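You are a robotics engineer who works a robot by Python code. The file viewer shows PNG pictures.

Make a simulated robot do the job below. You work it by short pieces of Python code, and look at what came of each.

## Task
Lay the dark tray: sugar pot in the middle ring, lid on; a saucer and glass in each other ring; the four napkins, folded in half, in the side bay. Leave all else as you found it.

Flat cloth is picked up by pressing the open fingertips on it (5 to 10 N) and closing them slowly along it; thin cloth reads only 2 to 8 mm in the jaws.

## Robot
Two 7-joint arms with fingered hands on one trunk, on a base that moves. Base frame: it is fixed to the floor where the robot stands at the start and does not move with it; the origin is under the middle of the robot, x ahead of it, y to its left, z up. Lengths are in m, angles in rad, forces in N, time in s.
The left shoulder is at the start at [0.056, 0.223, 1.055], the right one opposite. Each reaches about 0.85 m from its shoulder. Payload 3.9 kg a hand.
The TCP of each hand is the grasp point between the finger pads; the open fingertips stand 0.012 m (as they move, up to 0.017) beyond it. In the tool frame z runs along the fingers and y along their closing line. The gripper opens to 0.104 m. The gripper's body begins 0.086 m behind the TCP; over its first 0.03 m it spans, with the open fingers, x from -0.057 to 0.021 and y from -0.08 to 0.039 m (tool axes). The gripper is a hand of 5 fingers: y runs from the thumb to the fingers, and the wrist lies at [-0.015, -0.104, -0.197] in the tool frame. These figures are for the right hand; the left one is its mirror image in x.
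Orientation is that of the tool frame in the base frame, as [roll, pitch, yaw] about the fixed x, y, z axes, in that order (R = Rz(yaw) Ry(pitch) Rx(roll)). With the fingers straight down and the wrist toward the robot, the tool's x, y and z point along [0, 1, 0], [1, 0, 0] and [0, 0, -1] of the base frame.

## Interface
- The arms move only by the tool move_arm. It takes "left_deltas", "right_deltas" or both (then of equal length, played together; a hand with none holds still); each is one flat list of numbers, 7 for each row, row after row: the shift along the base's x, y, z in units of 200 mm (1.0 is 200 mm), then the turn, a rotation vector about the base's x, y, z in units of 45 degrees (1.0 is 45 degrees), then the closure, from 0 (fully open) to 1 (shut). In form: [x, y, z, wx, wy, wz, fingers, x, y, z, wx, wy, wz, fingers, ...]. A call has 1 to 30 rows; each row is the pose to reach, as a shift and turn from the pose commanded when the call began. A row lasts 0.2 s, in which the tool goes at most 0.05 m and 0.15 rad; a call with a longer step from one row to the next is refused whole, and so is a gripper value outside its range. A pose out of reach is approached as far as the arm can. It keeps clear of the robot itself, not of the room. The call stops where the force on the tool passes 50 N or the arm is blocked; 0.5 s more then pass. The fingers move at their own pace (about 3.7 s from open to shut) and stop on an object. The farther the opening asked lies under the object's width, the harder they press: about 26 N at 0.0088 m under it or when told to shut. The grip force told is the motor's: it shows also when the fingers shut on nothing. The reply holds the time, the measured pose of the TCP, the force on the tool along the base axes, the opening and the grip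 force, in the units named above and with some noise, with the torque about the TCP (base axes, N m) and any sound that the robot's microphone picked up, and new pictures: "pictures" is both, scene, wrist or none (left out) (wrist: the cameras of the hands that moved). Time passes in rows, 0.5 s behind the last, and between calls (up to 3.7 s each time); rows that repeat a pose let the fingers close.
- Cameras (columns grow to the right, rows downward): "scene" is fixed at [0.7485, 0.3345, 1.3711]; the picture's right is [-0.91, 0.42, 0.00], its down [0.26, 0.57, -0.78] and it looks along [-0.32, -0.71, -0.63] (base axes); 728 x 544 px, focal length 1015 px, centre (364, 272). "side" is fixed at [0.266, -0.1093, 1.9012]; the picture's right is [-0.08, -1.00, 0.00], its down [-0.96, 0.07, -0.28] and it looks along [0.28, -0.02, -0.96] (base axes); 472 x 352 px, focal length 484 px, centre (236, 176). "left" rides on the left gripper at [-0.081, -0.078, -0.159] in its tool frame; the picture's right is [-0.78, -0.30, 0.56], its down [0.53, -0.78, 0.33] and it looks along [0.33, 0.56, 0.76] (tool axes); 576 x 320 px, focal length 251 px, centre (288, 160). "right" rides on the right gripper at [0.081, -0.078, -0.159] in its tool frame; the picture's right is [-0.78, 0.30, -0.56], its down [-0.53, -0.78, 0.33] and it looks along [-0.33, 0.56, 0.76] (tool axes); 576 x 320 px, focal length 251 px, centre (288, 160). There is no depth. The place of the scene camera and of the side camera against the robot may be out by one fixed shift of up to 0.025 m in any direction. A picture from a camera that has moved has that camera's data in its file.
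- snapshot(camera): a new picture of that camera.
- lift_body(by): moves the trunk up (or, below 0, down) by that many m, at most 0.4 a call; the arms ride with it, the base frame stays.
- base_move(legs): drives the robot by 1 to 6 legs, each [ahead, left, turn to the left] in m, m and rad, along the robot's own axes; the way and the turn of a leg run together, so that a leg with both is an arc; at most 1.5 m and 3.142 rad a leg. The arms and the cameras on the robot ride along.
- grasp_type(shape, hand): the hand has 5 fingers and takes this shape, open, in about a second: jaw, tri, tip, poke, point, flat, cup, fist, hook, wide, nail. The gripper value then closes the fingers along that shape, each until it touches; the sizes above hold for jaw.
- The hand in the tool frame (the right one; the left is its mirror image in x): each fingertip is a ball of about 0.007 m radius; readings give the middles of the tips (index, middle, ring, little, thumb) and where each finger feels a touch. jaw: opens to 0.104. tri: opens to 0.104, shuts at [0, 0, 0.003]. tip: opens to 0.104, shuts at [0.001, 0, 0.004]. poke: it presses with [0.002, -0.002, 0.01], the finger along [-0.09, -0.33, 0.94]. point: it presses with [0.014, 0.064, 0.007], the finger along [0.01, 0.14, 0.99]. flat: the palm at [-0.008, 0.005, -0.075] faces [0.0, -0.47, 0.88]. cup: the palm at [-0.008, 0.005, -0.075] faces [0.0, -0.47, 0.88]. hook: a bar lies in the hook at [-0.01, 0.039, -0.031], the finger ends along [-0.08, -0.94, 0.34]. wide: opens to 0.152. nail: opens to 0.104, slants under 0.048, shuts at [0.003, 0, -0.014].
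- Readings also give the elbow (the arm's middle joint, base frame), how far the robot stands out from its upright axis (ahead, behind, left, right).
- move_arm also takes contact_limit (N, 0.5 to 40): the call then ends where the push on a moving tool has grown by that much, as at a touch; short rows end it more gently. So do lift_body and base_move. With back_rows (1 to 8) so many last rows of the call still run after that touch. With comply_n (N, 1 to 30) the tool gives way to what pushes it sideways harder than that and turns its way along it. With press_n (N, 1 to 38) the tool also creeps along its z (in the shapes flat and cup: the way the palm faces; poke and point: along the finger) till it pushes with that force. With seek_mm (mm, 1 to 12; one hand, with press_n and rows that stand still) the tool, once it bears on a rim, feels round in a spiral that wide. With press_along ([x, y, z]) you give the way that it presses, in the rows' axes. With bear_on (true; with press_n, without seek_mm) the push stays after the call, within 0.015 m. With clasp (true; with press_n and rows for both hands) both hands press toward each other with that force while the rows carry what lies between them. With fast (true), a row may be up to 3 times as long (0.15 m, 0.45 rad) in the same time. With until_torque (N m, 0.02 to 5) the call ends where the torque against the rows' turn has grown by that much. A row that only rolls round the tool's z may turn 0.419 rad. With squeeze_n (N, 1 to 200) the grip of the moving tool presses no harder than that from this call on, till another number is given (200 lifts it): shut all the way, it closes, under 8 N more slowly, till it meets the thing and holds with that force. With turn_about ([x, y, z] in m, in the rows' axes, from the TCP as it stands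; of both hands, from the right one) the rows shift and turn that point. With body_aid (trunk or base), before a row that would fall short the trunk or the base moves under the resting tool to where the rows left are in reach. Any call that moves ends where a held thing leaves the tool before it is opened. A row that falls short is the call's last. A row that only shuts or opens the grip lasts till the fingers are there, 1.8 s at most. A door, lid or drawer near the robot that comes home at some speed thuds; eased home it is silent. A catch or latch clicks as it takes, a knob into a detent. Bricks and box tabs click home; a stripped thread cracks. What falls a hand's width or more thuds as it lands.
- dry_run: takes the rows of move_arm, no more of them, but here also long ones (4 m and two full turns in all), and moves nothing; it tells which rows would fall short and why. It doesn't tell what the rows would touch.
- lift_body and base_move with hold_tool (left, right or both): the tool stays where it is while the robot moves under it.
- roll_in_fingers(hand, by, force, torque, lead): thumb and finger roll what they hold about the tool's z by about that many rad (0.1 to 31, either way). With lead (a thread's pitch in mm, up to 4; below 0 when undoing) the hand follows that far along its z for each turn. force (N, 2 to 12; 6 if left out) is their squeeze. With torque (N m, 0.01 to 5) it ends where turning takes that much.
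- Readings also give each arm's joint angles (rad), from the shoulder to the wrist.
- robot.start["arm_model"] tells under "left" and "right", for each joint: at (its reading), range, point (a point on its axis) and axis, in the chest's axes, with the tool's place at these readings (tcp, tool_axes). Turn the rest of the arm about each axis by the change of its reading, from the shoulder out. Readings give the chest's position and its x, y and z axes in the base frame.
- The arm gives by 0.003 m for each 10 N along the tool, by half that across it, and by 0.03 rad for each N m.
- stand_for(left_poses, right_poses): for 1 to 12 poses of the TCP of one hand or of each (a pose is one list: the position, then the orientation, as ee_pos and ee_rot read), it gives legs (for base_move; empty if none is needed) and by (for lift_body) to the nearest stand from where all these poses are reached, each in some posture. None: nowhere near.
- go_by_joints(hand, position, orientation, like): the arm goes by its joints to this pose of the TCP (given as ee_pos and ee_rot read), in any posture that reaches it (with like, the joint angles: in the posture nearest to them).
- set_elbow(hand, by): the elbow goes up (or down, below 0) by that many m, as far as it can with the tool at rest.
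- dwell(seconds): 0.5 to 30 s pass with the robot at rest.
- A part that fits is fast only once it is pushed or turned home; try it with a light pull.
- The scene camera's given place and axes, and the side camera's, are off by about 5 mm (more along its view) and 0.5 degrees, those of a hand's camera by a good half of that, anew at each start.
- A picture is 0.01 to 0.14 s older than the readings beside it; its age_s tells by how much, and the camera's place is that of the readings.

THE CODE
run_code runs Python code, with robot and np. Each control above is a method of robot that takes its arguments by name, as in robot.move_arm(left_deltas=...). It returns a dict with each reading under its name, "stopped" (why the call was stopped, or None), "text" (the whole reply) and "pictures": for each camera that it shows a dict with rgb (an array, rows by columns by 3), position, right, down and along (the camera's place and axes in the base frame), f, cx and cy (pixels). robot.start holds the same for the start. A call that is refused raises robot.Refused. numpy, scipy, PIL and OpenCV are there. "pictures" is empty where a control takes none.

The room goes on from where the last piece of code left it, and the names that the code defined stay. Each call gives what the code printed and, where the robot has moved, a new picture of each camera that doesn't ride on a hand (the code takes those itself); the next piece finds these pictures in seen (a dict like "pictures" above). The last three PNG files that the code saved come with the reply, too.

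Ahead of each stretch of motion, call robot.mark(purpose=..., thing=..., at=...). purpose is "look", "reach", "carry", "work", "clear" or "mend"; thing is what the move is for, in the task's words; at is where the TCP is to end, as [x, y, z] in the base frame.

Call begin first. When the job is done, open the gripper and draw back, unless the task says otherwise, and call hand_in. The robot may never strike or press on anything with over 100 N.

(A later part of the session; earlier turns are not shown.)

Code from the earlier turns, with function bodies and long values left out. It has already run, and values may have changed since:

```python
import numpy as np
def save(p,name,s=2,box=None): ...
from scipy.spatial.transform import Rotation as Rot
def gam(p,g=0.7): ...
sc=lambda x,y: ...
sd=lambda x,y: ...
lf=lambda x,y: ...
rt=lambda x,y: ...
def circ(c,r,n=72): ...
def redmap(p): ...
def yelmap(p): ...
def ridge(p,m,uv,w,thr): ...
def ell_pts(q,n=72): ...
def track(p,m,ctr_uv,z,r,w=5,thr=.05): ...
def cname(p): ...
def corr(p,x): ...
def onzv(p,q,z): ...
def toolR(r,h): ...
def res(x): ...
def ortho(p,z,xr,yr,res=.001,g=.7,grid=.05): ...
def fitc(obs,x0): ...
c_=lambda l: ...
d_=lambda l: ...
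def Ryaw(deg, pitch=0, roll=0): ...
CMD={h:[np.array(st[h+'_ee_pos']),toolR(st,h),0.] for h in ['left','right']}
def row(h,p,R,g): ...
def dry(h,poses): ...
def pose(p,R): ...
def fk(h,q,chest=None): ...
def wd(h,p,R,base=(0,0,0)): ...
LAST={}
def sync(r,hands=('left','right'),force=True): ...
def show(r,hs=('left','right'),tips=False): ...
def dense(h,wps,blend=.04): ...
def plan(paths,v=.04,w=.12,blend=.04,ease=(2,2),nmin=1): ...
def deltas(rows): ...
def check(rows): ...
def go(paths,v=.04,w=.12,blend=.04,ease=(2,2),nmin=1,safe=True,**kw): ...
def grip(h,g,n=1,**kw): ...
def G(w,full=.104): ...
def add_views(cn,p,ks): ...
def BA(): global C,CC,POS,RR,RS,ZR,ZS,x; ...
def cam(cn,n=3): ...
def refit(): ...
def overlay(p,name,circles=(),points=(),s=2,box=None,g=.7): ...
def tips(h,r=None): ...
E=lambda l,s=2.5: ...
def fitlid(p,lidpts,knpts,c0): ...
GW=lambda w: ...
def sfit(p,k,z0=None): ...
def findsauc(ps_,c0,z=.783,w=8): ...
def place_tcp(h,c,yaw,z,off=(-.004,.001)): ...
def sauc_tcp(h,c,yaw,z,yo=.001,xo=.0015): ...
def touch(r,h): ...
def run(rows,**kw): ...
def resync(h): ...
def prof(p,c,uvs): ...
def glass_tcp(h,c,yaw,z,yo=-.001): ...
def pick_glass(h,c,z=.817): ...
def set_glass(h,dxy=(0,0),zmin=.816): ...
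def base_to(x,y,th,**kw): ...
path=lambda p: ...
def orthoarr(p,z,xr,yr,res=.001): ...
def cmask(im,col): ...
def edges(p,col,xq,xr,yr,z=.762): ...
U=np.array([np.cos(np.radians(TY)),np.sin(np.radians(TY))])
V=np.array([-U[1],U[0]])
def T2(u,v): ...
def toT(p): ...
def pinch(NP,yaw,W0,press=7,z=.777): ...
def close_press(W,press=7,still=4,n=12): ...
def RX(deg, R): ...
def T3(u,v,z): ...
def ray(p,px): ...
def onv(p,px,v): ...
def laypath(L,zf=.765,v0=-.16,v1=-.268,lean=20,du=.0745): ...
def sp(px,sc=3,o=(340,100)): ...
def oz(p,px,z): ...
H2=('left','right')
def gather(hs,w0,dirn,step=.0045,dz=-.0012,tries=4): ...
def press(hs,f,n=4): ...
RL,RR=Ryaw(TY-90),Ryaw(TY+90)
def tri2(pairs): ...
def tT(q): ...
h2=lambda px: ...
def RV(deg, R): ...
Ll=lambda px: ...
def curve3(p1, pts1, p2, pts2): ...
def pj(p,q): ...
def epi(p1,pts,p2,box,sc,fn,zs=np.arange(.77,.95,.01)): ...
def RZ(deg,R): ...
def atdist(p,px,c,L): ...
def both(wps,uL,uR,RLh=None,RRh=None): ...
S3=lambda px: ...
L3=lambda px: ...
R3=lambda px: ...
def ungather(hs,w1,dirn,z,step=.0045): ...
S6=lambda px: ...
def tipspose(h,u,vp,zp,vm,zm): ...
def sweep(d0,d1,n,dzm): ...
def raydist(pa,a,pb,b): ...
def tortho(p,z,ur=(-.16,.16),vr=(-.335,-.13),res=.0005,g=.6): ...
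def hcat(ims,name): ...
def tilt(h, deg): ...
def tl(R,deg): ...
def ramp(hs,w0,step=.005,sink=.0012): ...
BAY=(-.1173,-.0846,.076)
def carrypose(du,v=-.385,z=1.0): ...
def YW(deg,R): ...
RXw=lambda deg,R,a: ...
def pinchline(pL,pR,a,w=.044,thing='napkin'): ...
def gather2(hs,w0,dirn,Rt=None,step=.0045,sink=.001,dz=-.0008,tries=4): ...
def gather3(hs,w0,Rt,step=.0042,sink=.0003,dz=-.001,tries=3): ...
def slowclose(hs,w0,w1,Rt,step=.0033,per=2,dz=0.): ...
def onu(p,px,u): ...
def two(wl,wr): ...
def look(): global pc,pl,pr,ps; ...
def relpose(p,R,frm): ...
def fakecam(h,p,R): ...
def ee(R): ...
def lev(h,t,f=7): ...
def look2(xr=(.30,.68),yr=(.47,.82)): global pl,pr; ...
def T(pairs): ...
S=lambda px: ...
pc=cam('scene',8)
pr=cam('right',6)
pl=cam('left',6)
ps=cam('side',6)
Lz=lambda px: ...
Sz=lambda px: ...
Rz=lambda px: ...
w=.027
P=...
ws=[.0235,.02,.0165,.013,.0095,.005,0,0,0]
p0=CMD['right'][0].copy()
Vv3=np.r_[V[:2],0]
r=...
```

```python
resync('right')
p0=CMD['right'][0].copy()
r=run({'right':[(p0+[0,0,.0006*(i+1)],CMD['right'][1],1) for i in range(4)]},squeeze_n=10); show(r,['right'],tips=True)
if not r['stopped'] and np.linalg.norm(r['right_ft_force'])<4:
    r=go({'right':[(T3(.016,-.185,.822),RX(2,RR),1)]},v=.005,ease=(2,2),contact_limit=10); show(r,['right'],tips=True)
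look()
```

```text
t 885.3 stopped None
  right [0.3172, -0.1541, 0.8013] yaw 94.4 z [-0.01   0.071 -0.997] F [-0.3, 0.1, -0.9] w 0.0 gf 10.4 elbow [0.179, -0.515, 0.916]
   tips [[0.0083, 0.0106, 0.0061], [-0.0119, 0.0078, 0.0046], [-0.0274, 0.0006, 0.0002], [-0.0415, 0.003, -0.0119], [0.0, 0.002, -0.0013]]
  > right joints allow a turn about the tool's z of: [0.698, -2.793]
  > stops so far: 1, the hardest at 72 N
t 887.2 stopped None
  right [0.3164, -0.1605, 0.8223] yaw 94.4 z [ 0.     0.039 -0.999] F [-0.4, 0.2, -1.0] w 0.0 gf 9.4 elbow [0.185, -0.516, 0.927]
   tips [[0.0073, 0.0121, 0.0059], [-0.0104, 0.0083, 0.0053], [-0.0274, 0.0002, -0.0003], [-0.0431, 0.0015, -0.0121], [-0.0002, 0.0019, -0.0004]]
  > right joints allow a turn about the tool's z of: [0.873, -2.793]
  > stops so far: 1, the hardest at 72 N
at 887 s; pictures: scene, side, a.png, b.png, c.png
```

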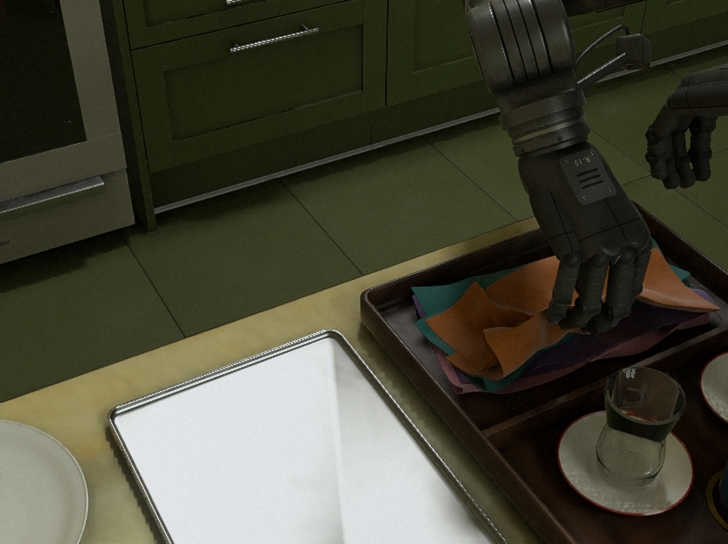

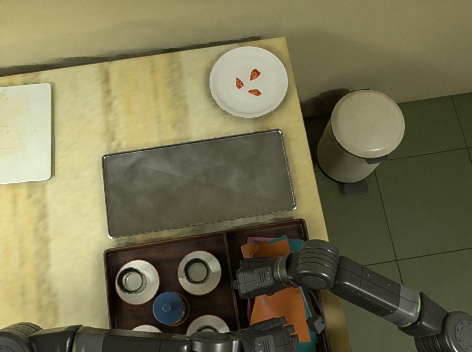

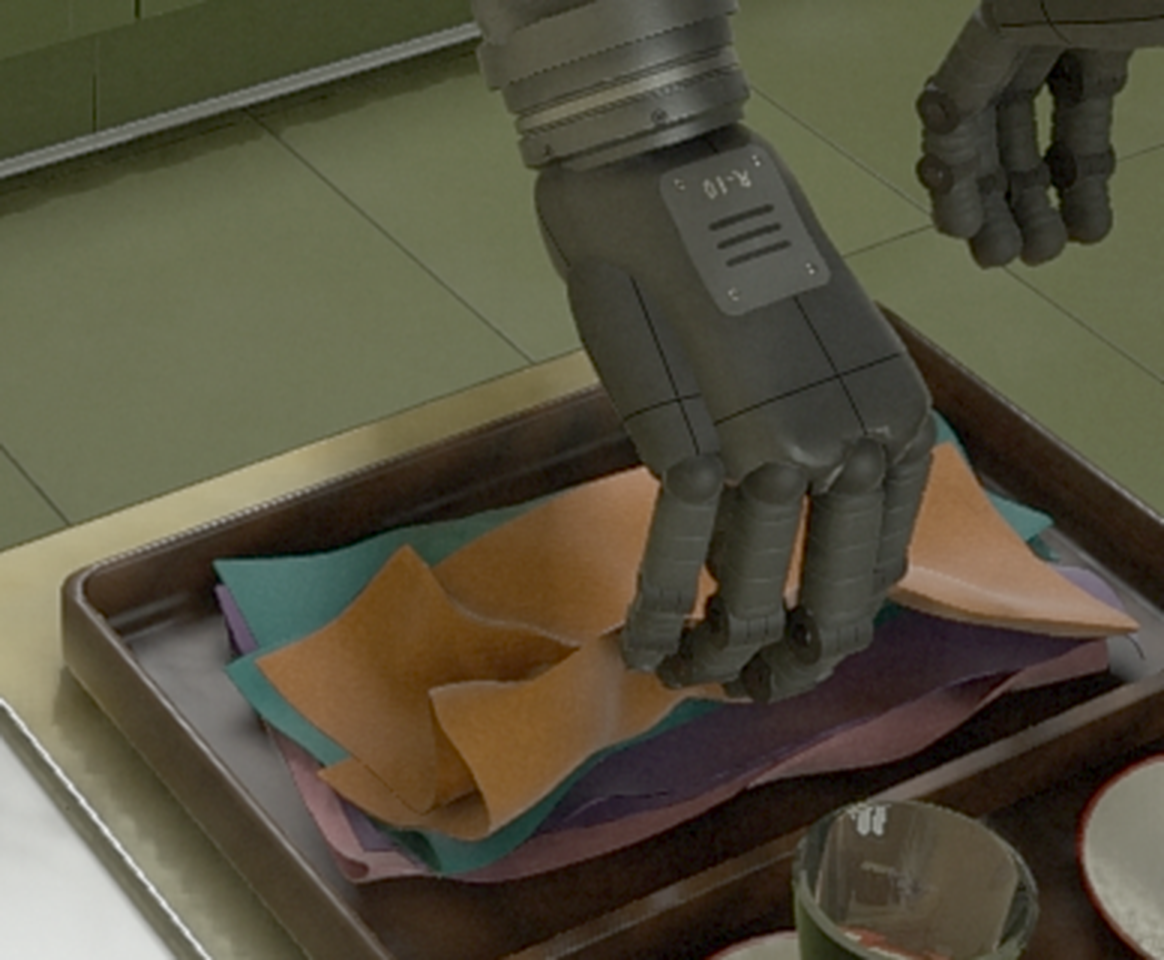

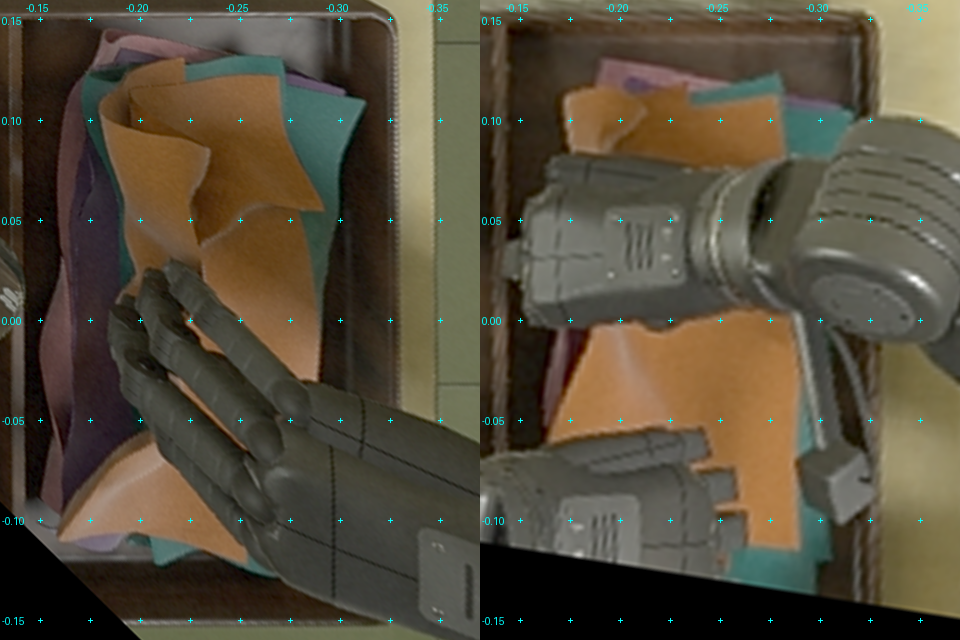

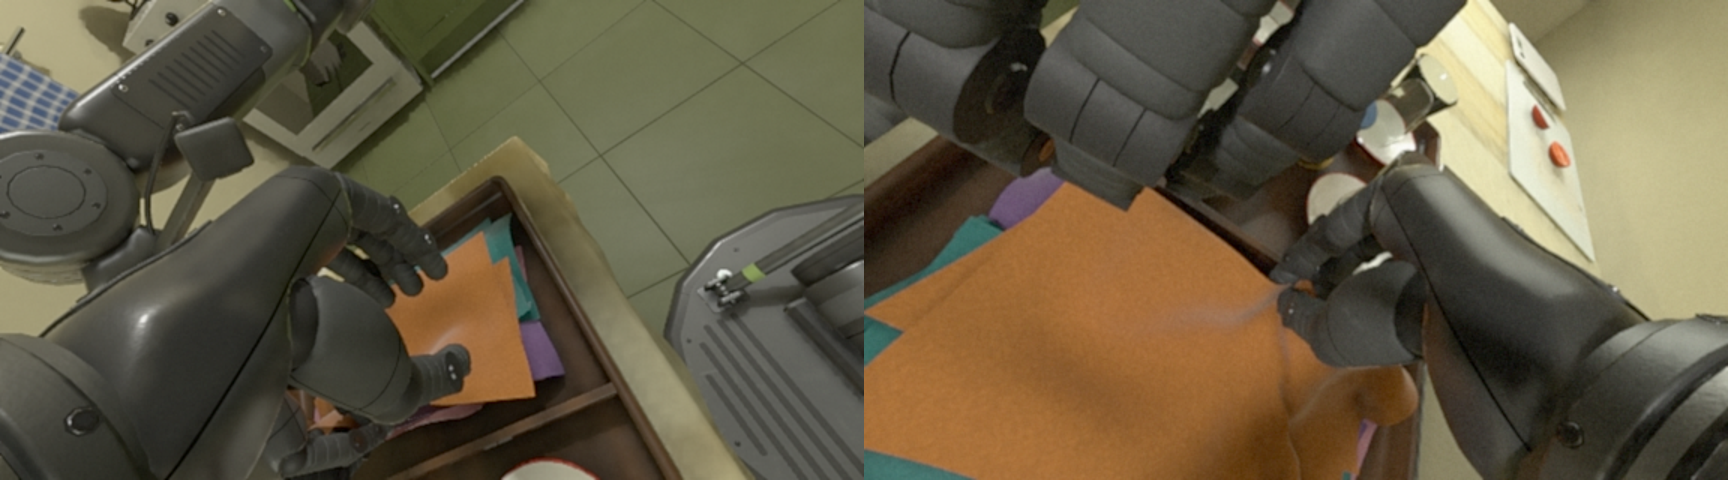

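```python
for h in H2: resync(h)
P={'right':[(T3(.016,-.21,.862),RR,1)],'left':[(T3(-.10,-.19,.86),RL,G(.034))]}
r=go(P,v=.007,ease=(2,2)); show(r,tips=True)
look()
```

```text
t 889.6 stopped None
  left [0.2002, -0.1746, 0.8597] yaw -85.4 z [-0.002  0.    -1.   ] F [0.1, -0.8, -0.9] w 0.0342 gf 0.1 elbow [0.229, 0.233, 1.077]
   tips [[-0.0068, 0.0242, 0.0042], [0.0111, 0.0246, 0.0034], [0.0281, 0.024, -0.0005], [0.0414, 0.0264, -0.0112], [-0.0004, -0.0237, 0.0023]]
  right [0.3177, -0.1854, 0.8618] yaw 94.5 z [-0.005 -0.001 -1.   ] F [0.0, 0.2, -1.1] w 0.0 gf 10.3 elbow [0.188, -0.525, 0.949]
   tips [[0.0073, 0.0121, 0.0059], [-0.0104, 0.0083, 0.0053], [-0.0274, 0.0002, -0.0003], [-0.0431, 0.0015, -0.0121], [-0.0002, 0.0019, -0.0004]]
  > left joints allow a turn about the tool's z of: [1.745, -2.443]
  > right joints allow a turn about the tool's z of: [1.92, -2.793]
  > stops so far: 1, the hardest at 72 N
at 890 s; pictures: scene, side, a.png, b.png, c.png
```

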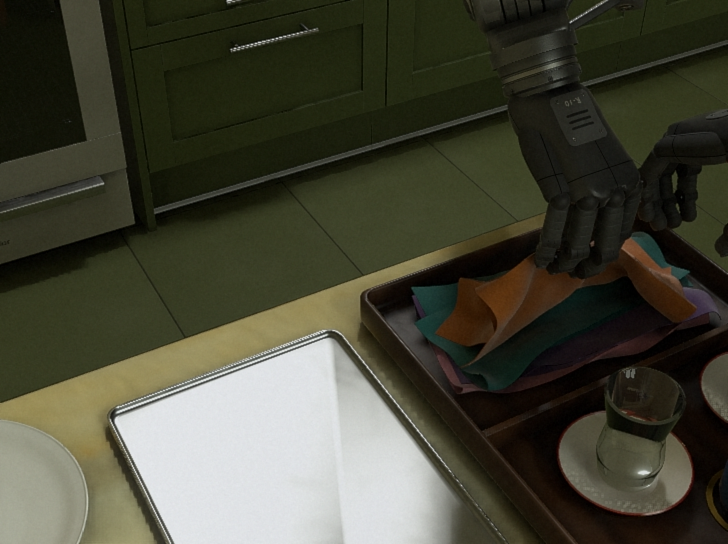

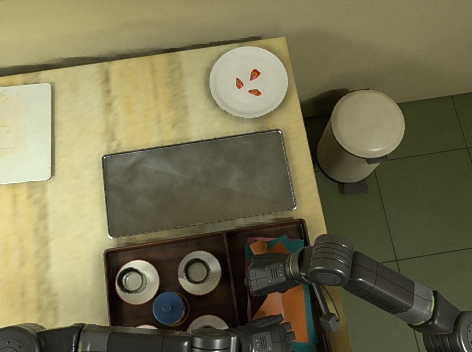

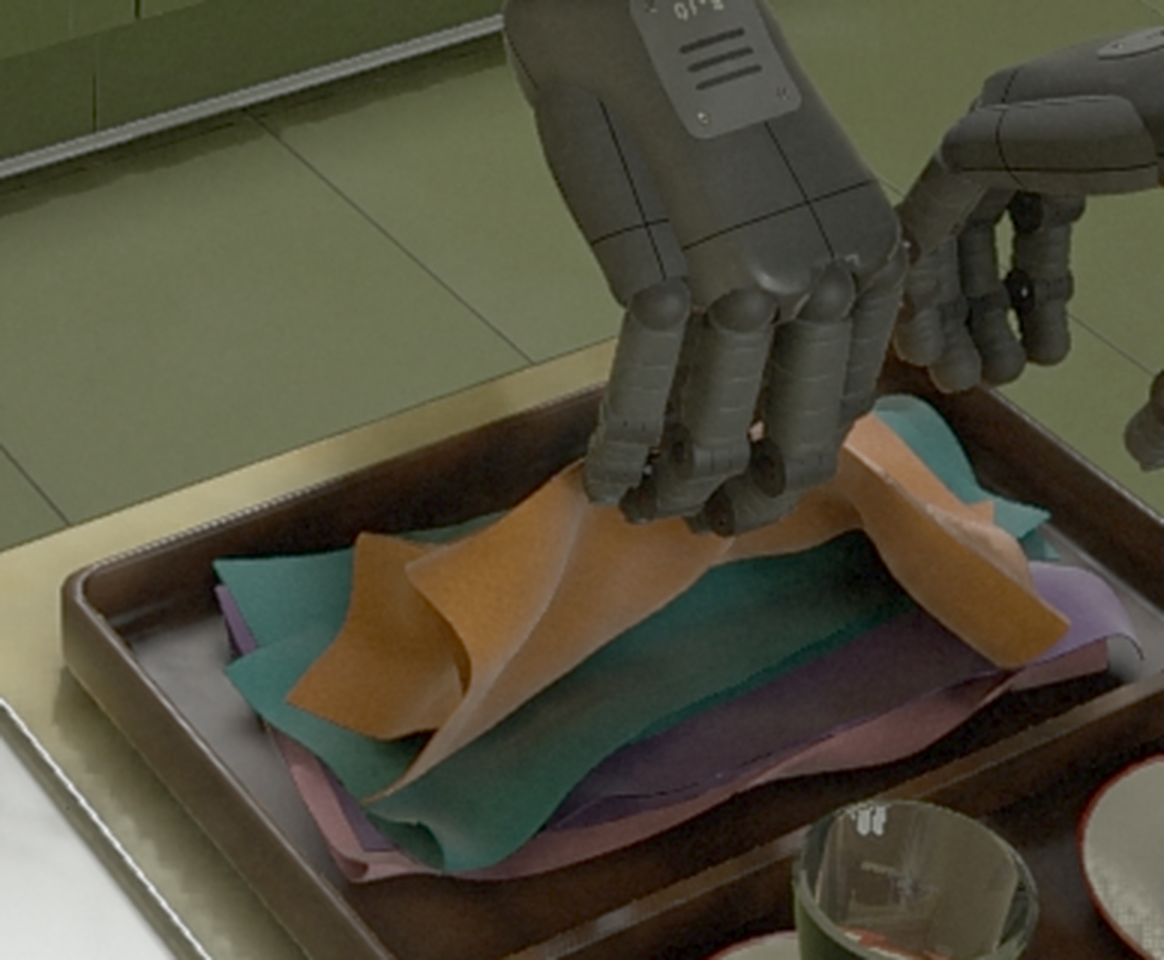

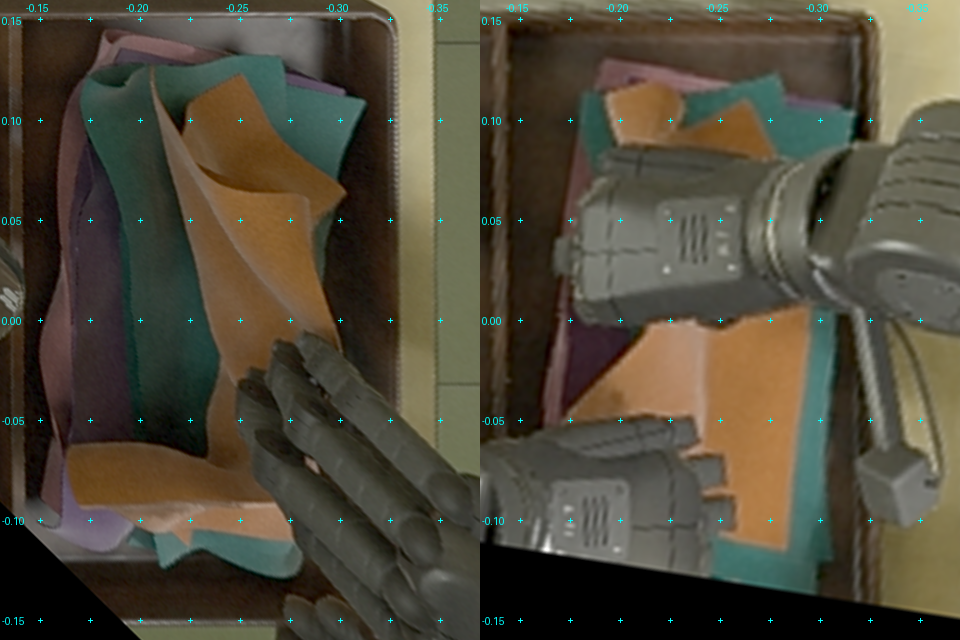

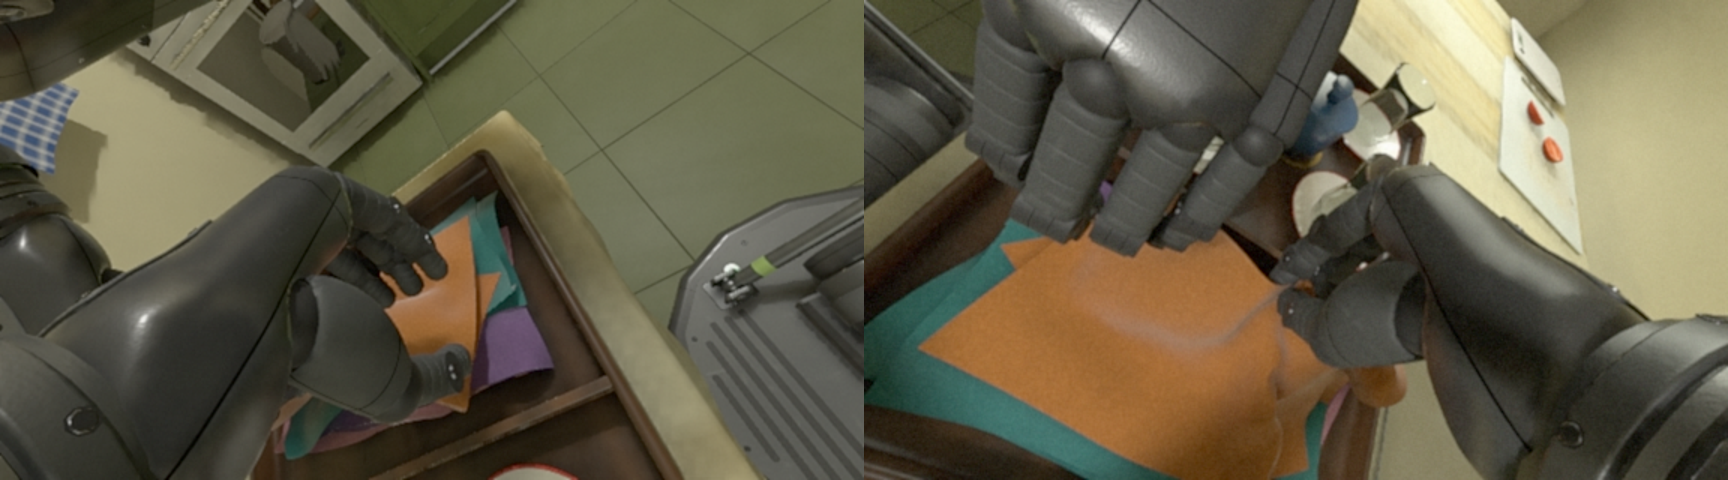

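```python
def RV(deg,R): # roll about the tray's v axis; deg>0 moves the hand's body toward +u
    return Rot.from_rotvec(np.r_[V[:2],0]*np.radians(deg)).as_matrix()@R
print((RV(10,RR)@np.array([0,0,-1.]))@np.r_[U[:2],0])
for h in H2: resync(h)
P={'right':[(T3(.047,-.19,.860),RV(8,RR),1)],'left':[(T3(-.095,-.185,.862),RV(-12,RL),G(.034))]}
r=go(P,v=.006,ease=(2,2)); show(r)
look()
```

```text
0.17364817766693033
t 892.1 stopped None
  left [0.2054, -0.1694, 0.8623] yaw -85.4 z [ 0.209  0.013 -0.978] F [0.1, -0.9, -0.3] w 0.0342 gf 0.1 elbow [0.228, 0.229, 1.093]
  right [0.3471, -0.1627, 0.86] yaw 94.6 z [-0.135 -0.011 -0.991] F [-0.1, 0.0, -0.8] w 0.0 gf 10.3 elbow [0.218, -0.484, 0.948]
  > left joints allow a turn about the tool's z of: [3.142, -2.269]
  > right joints allow a turn about the tool's z of: [3.84, -2.443]
  > stops so far: 1, the hardest at 72 N
at 892 s; pictures: scene, side, a.png, b.png, c.png
```

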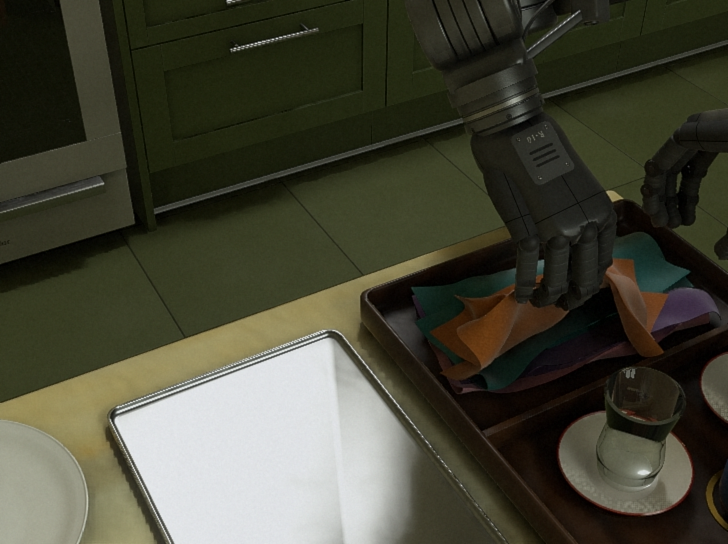

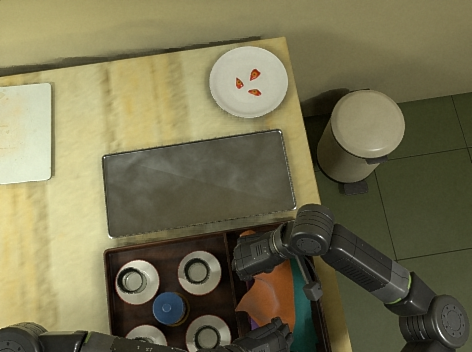

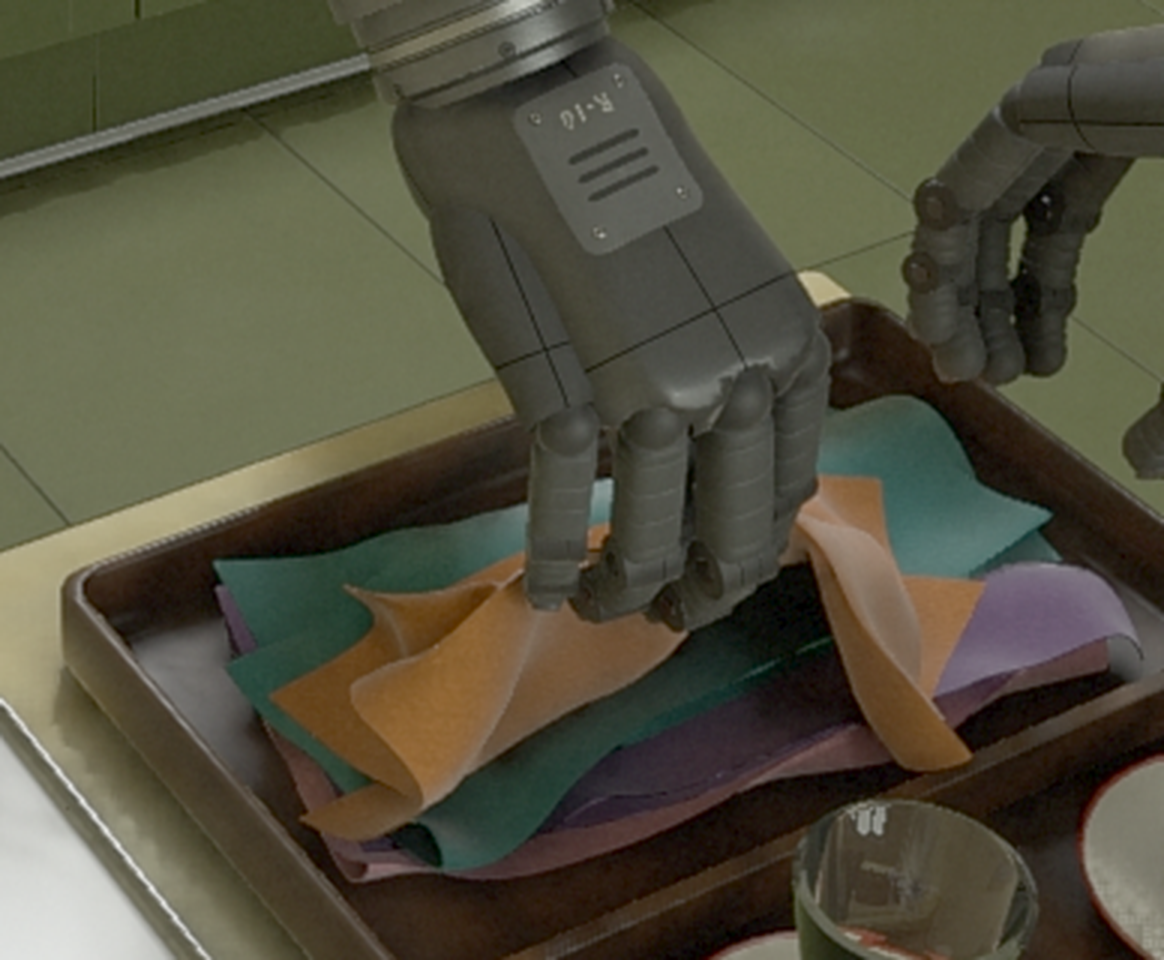

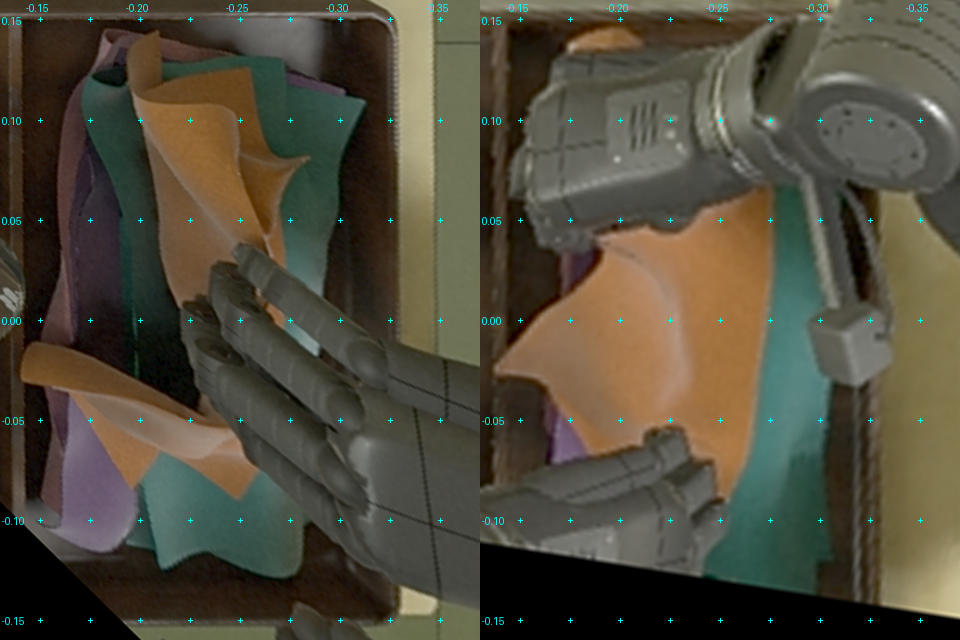

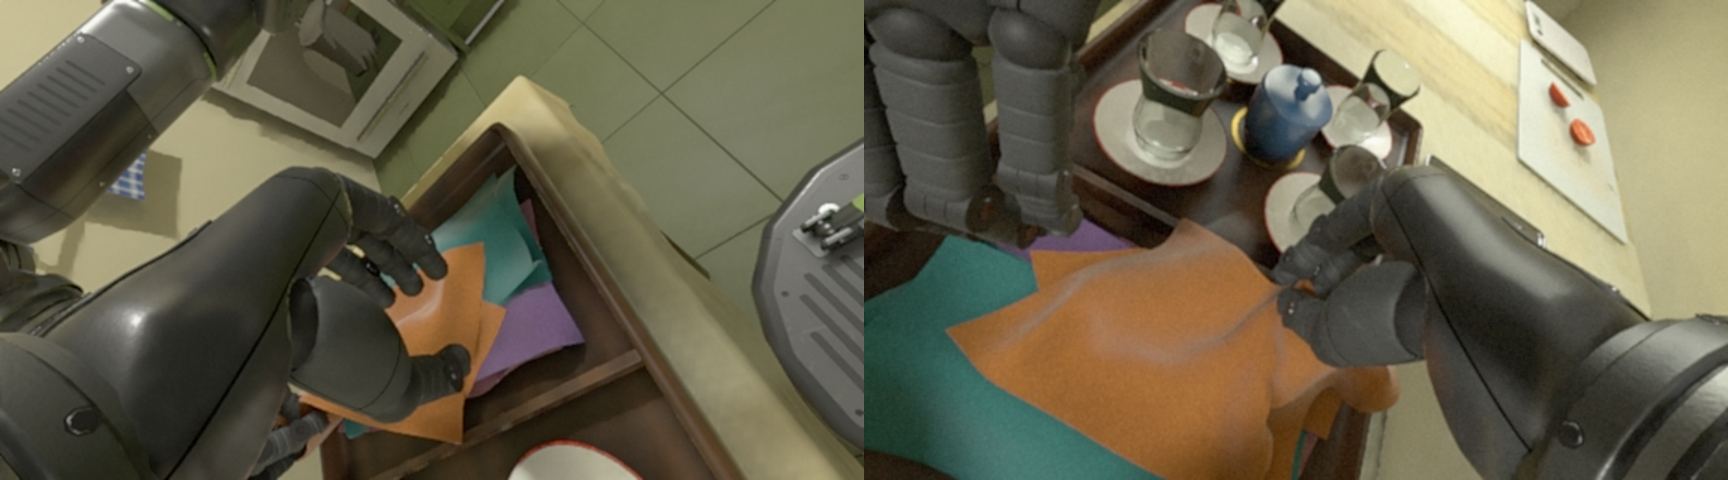

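```python
for h in H2: resync(h)
robot.mark(purpose='mend',thing='orange napkin',at=[float(x) for x in T3(.205,-.26,1.02)])
P={'right':[(T3(.045,-.215,.93),RV(4,RR),1),(T3(.06,-.24,1.015),RR,1),(T3(.205,-.26,1.02),RV(-10,RR),1)],
   'left':[(T3(-.11,-.20,.90),RL,G(.02)),(T3(-.11,-.21,.93),RL,G(.008))]}
rows=plan(P,v=.014,blend=.04,ease=(3,4)); print(check(rows))
r=go(P,v=.014,blend=.04,ease=(3,4)); show(r)
look()
```

```text
(25, ['every row is in reach'])
t 897.7 stopped None
  left [0.1925, -0.195, 0.9303] yaw -85.4 z [-0.     0.006 -1.   ] F [-0.1, -0.9, -0.7] w 0.0072 gf 0.1 elbow [0.228, 0.212, 1.123]
  right [0.51, -0.2207, 1.0197] yaw 94.7 z [ 0.17   0.008 -0.985] F [-0.1, 0.0, -1.1] w 0.0 gf 9.8 elbow [0.264, -0.433, 1.059]
  > left joints allow a turn about the tool's z of: [2.443, -2.094]
  > right joints allow a turn about the tool's z of: [3.84, -0.698]
  > stops so far: 1, the hardest at 72 N
at 898 s; pictures: scene, side, a.png, b.png, c.png
```

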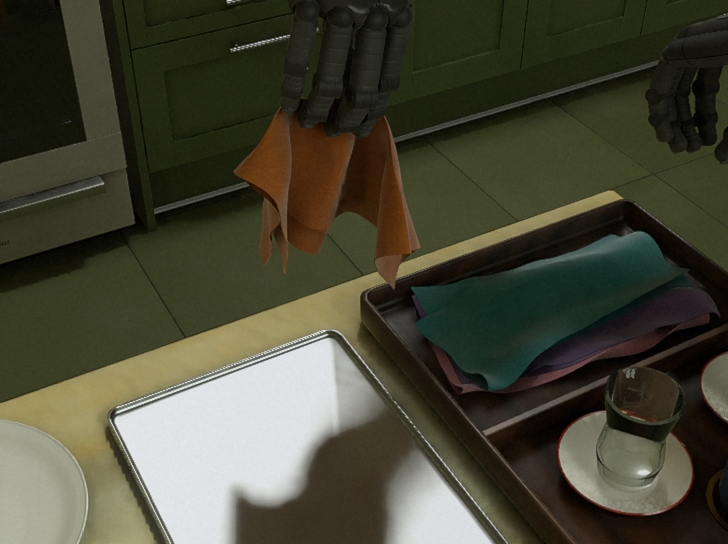

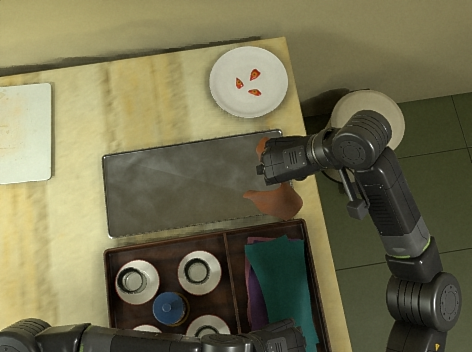

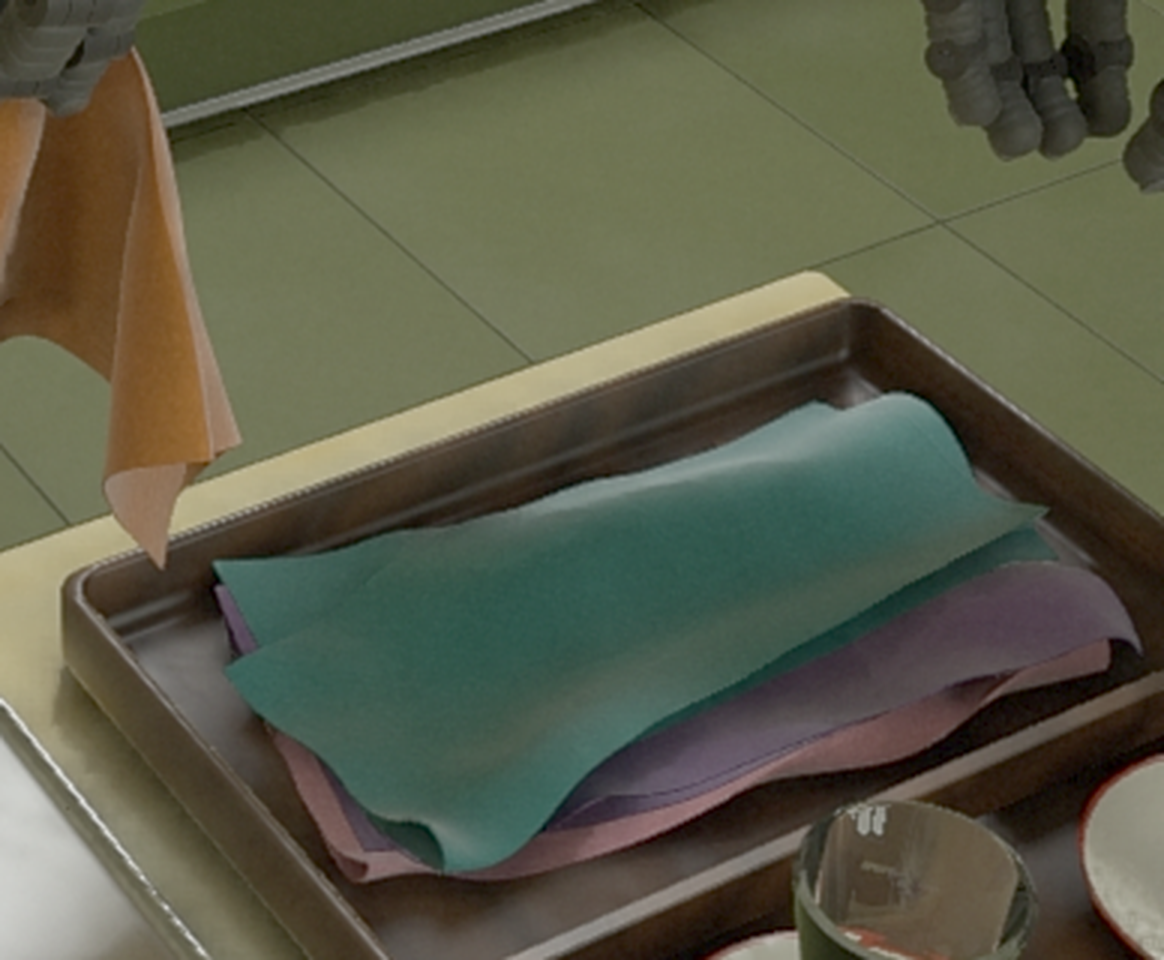

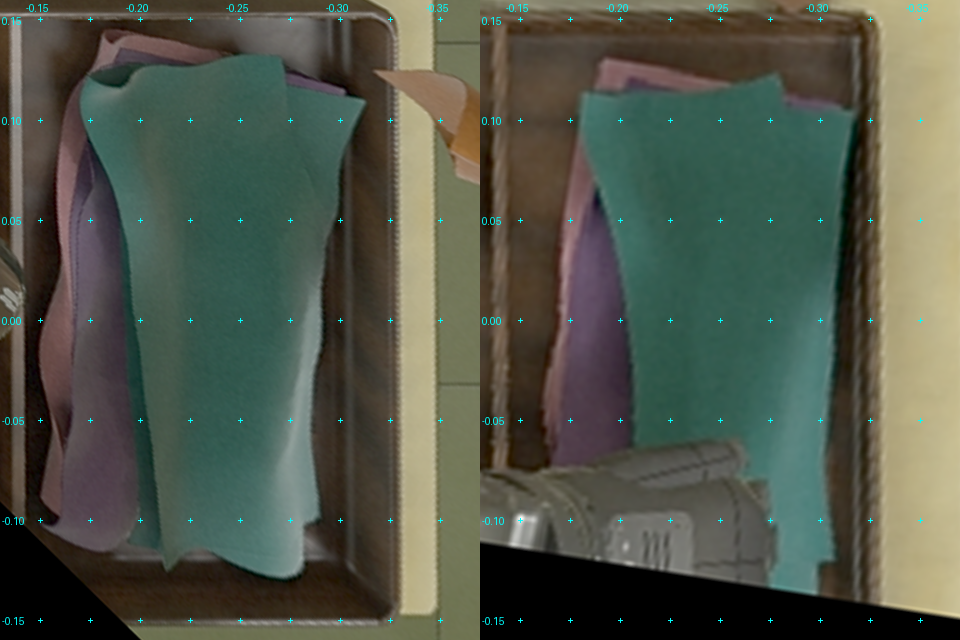

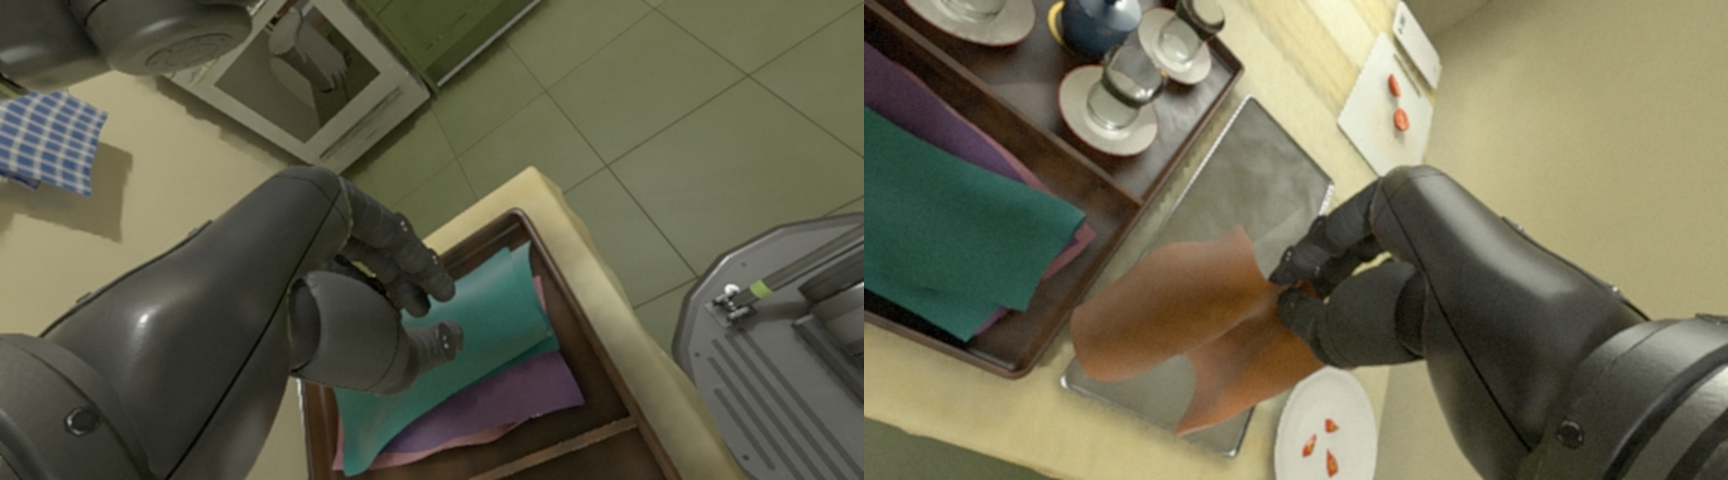

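```python
look()
show(LAST['r'],['left','right'])
print(RL,RR,H2,BAY,U,V)
```

```text
t 897.7 stopped None
  left [0.1925, -0.195, 0.9303] yaw -85.4 z [-0.     0.006 -1.   ] F [-0.1, -0.9, -0.7] w 0.0072 gf 0.1 elbow [0.228, 0.212, 1.123]
  right [0.51, -0.2207, 1.0197] yaw 94.7 z [ 0.17   0.008 -0.985] F [-0.1, 0.0, -1.1] w 0.0 gf 9.8 elbow [0.264, -0.433, 1.059]
  > left joints allow a turn about the tool's z of: [2.443, -2.094]
  > right joints allow a turn about the tool's z of: [3.84, -0.698]
  > stops so far: 1, the hardest at 72 N
[[ 0.99684849  0.07932904  0.        ]
 [ 0.07932904 -0.99684849  0.        ]
 [ 0.          0.         -1.        ]] [[-0.99684849 -0.07932904  0.        ]
 [-0.07932904  0.99684849  0.        ]
 [ 0.          0.         -1.        ]] ('left', 'right') (-0.1173, -0.0846, 0.076) [0.99684849 0.07932904] [-0.07932904  0.99684849]
at 898 s; pictures: a.png, b.png, c.png
```

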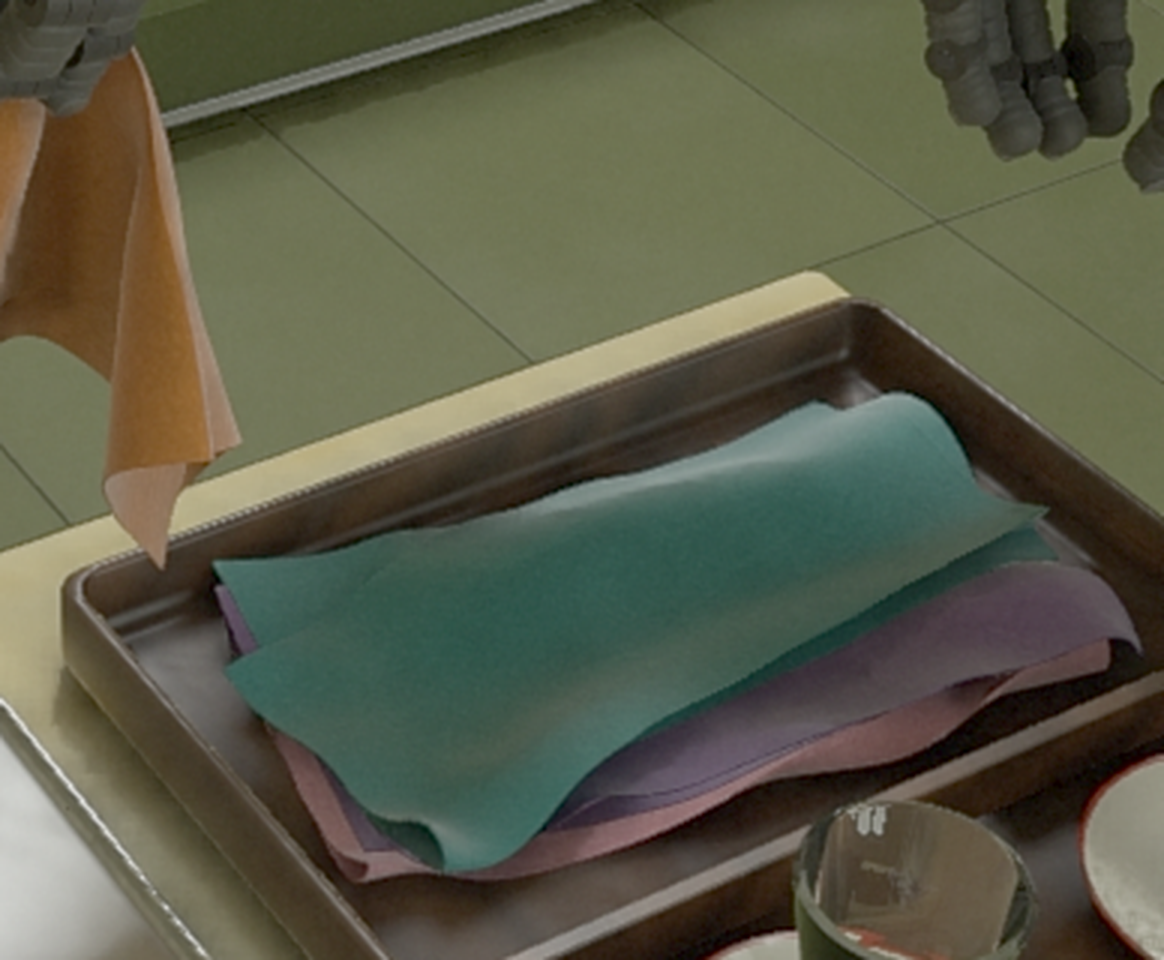

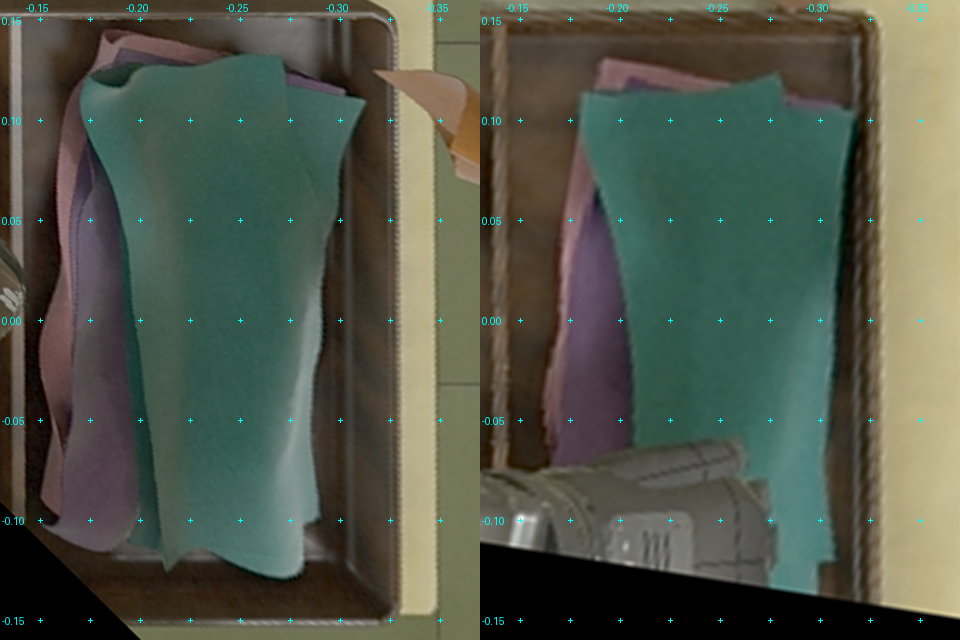

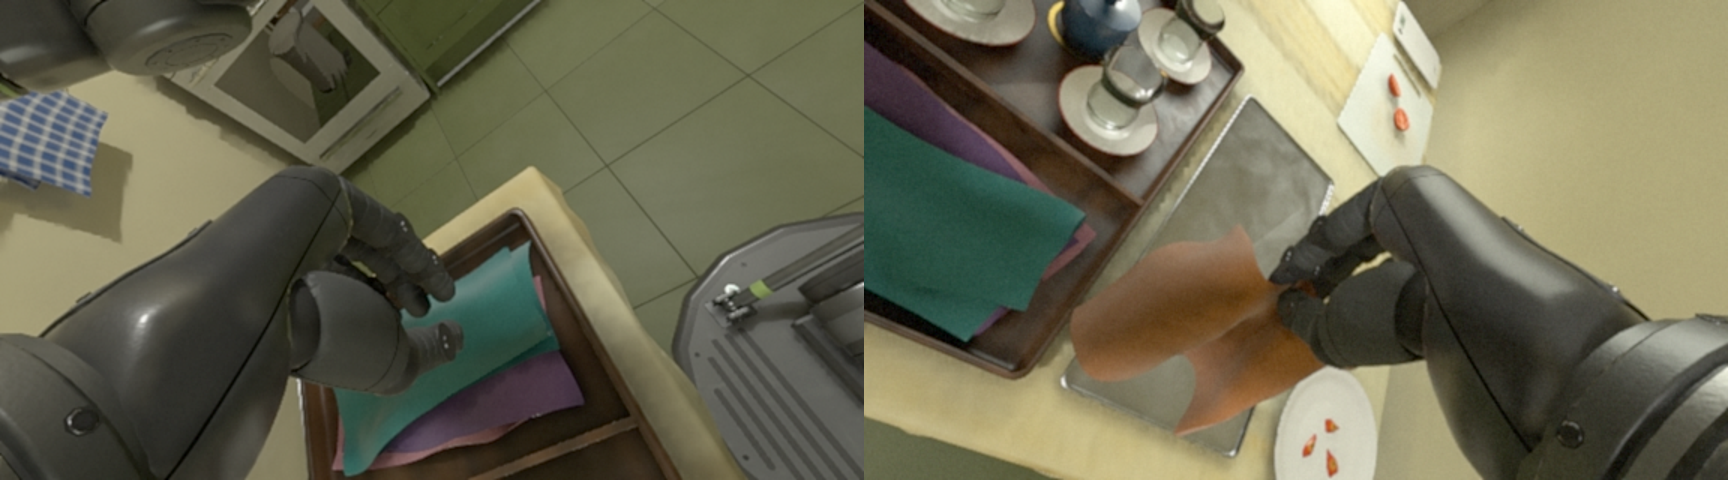

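```python
g=CMD['left'][2]; print(g)
robot.mark(purpose='reach',thing='teal napkin',at=T3(.078,-.245,.785).tolist())
r=go({'left':[(T3(.03,-.24,.87),RL,g),(T3(.078,-.245,.805),RL,g)],'right':[(T3(.245,-.26,1.04),RV(-10,RR),1)]},v=.04)
r=run({'left':[(T3(.078,-.245,z),RL,g) for z in np.linspace(.802,.778,9)]},contact_limit=.9)
show(r,['left','right'],tips=True); print(tT(r['left_ee_pos']))
look()
```

```text
0.9230769230769231
t 903.6 stopped stopped in row 9 (left hand): the force on the tool changed by as much as was asked; the commanded pose now lies on the row's line, as far along as the tool got
  left [0.3831, -0.2154, 0.7809] yaw -85.5 z [ 0.002  0.004 -1.   ] F [0.1, -0.8, 0.2] w 0.0099 gf 0.0 elbow [0.242, 0.155, 1.005]
   tips [[-0.0061, 0.0119, 0.0045], [0.0115, 0.0109, 0.0047], [0.0276, 0.0111, -0.0006], [0.0428, 0.0142, -0.0123], [0.0006, -0.0119, 0.0032]]
  right [0.5503, -0.2167, 1.0396] yaw 94.7 z [ 0.17   0.008 -0.985] F [-0.3, 0.3, -0.9] w 0.0 gf 9.8 elbow [0.275, -0.385, 1.1]
   tips [[0.0081, 0.0105, 0.0059], [-0.0104, 0.0083, 0.0053], [-0.0274, 0.0002, -0.0003], [-0.0431, 0.0015, -0.0121], [-0.0002, 0.0019, -0.0004]]
  > left joints allow a turn about the tool's z of: [0.873, -2.269]
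  > stops so far: 1, the hardest at 72 N
  > stopped in row 9 (left hand): the force on the tool changed by as much as was asked; the commanded pose now lies on the row's line, as far along as the tool got
[ 0.0787 -0.2452  0.7809]
at 904 s; pictures: scene, side, a.png, b.png, c.png
```

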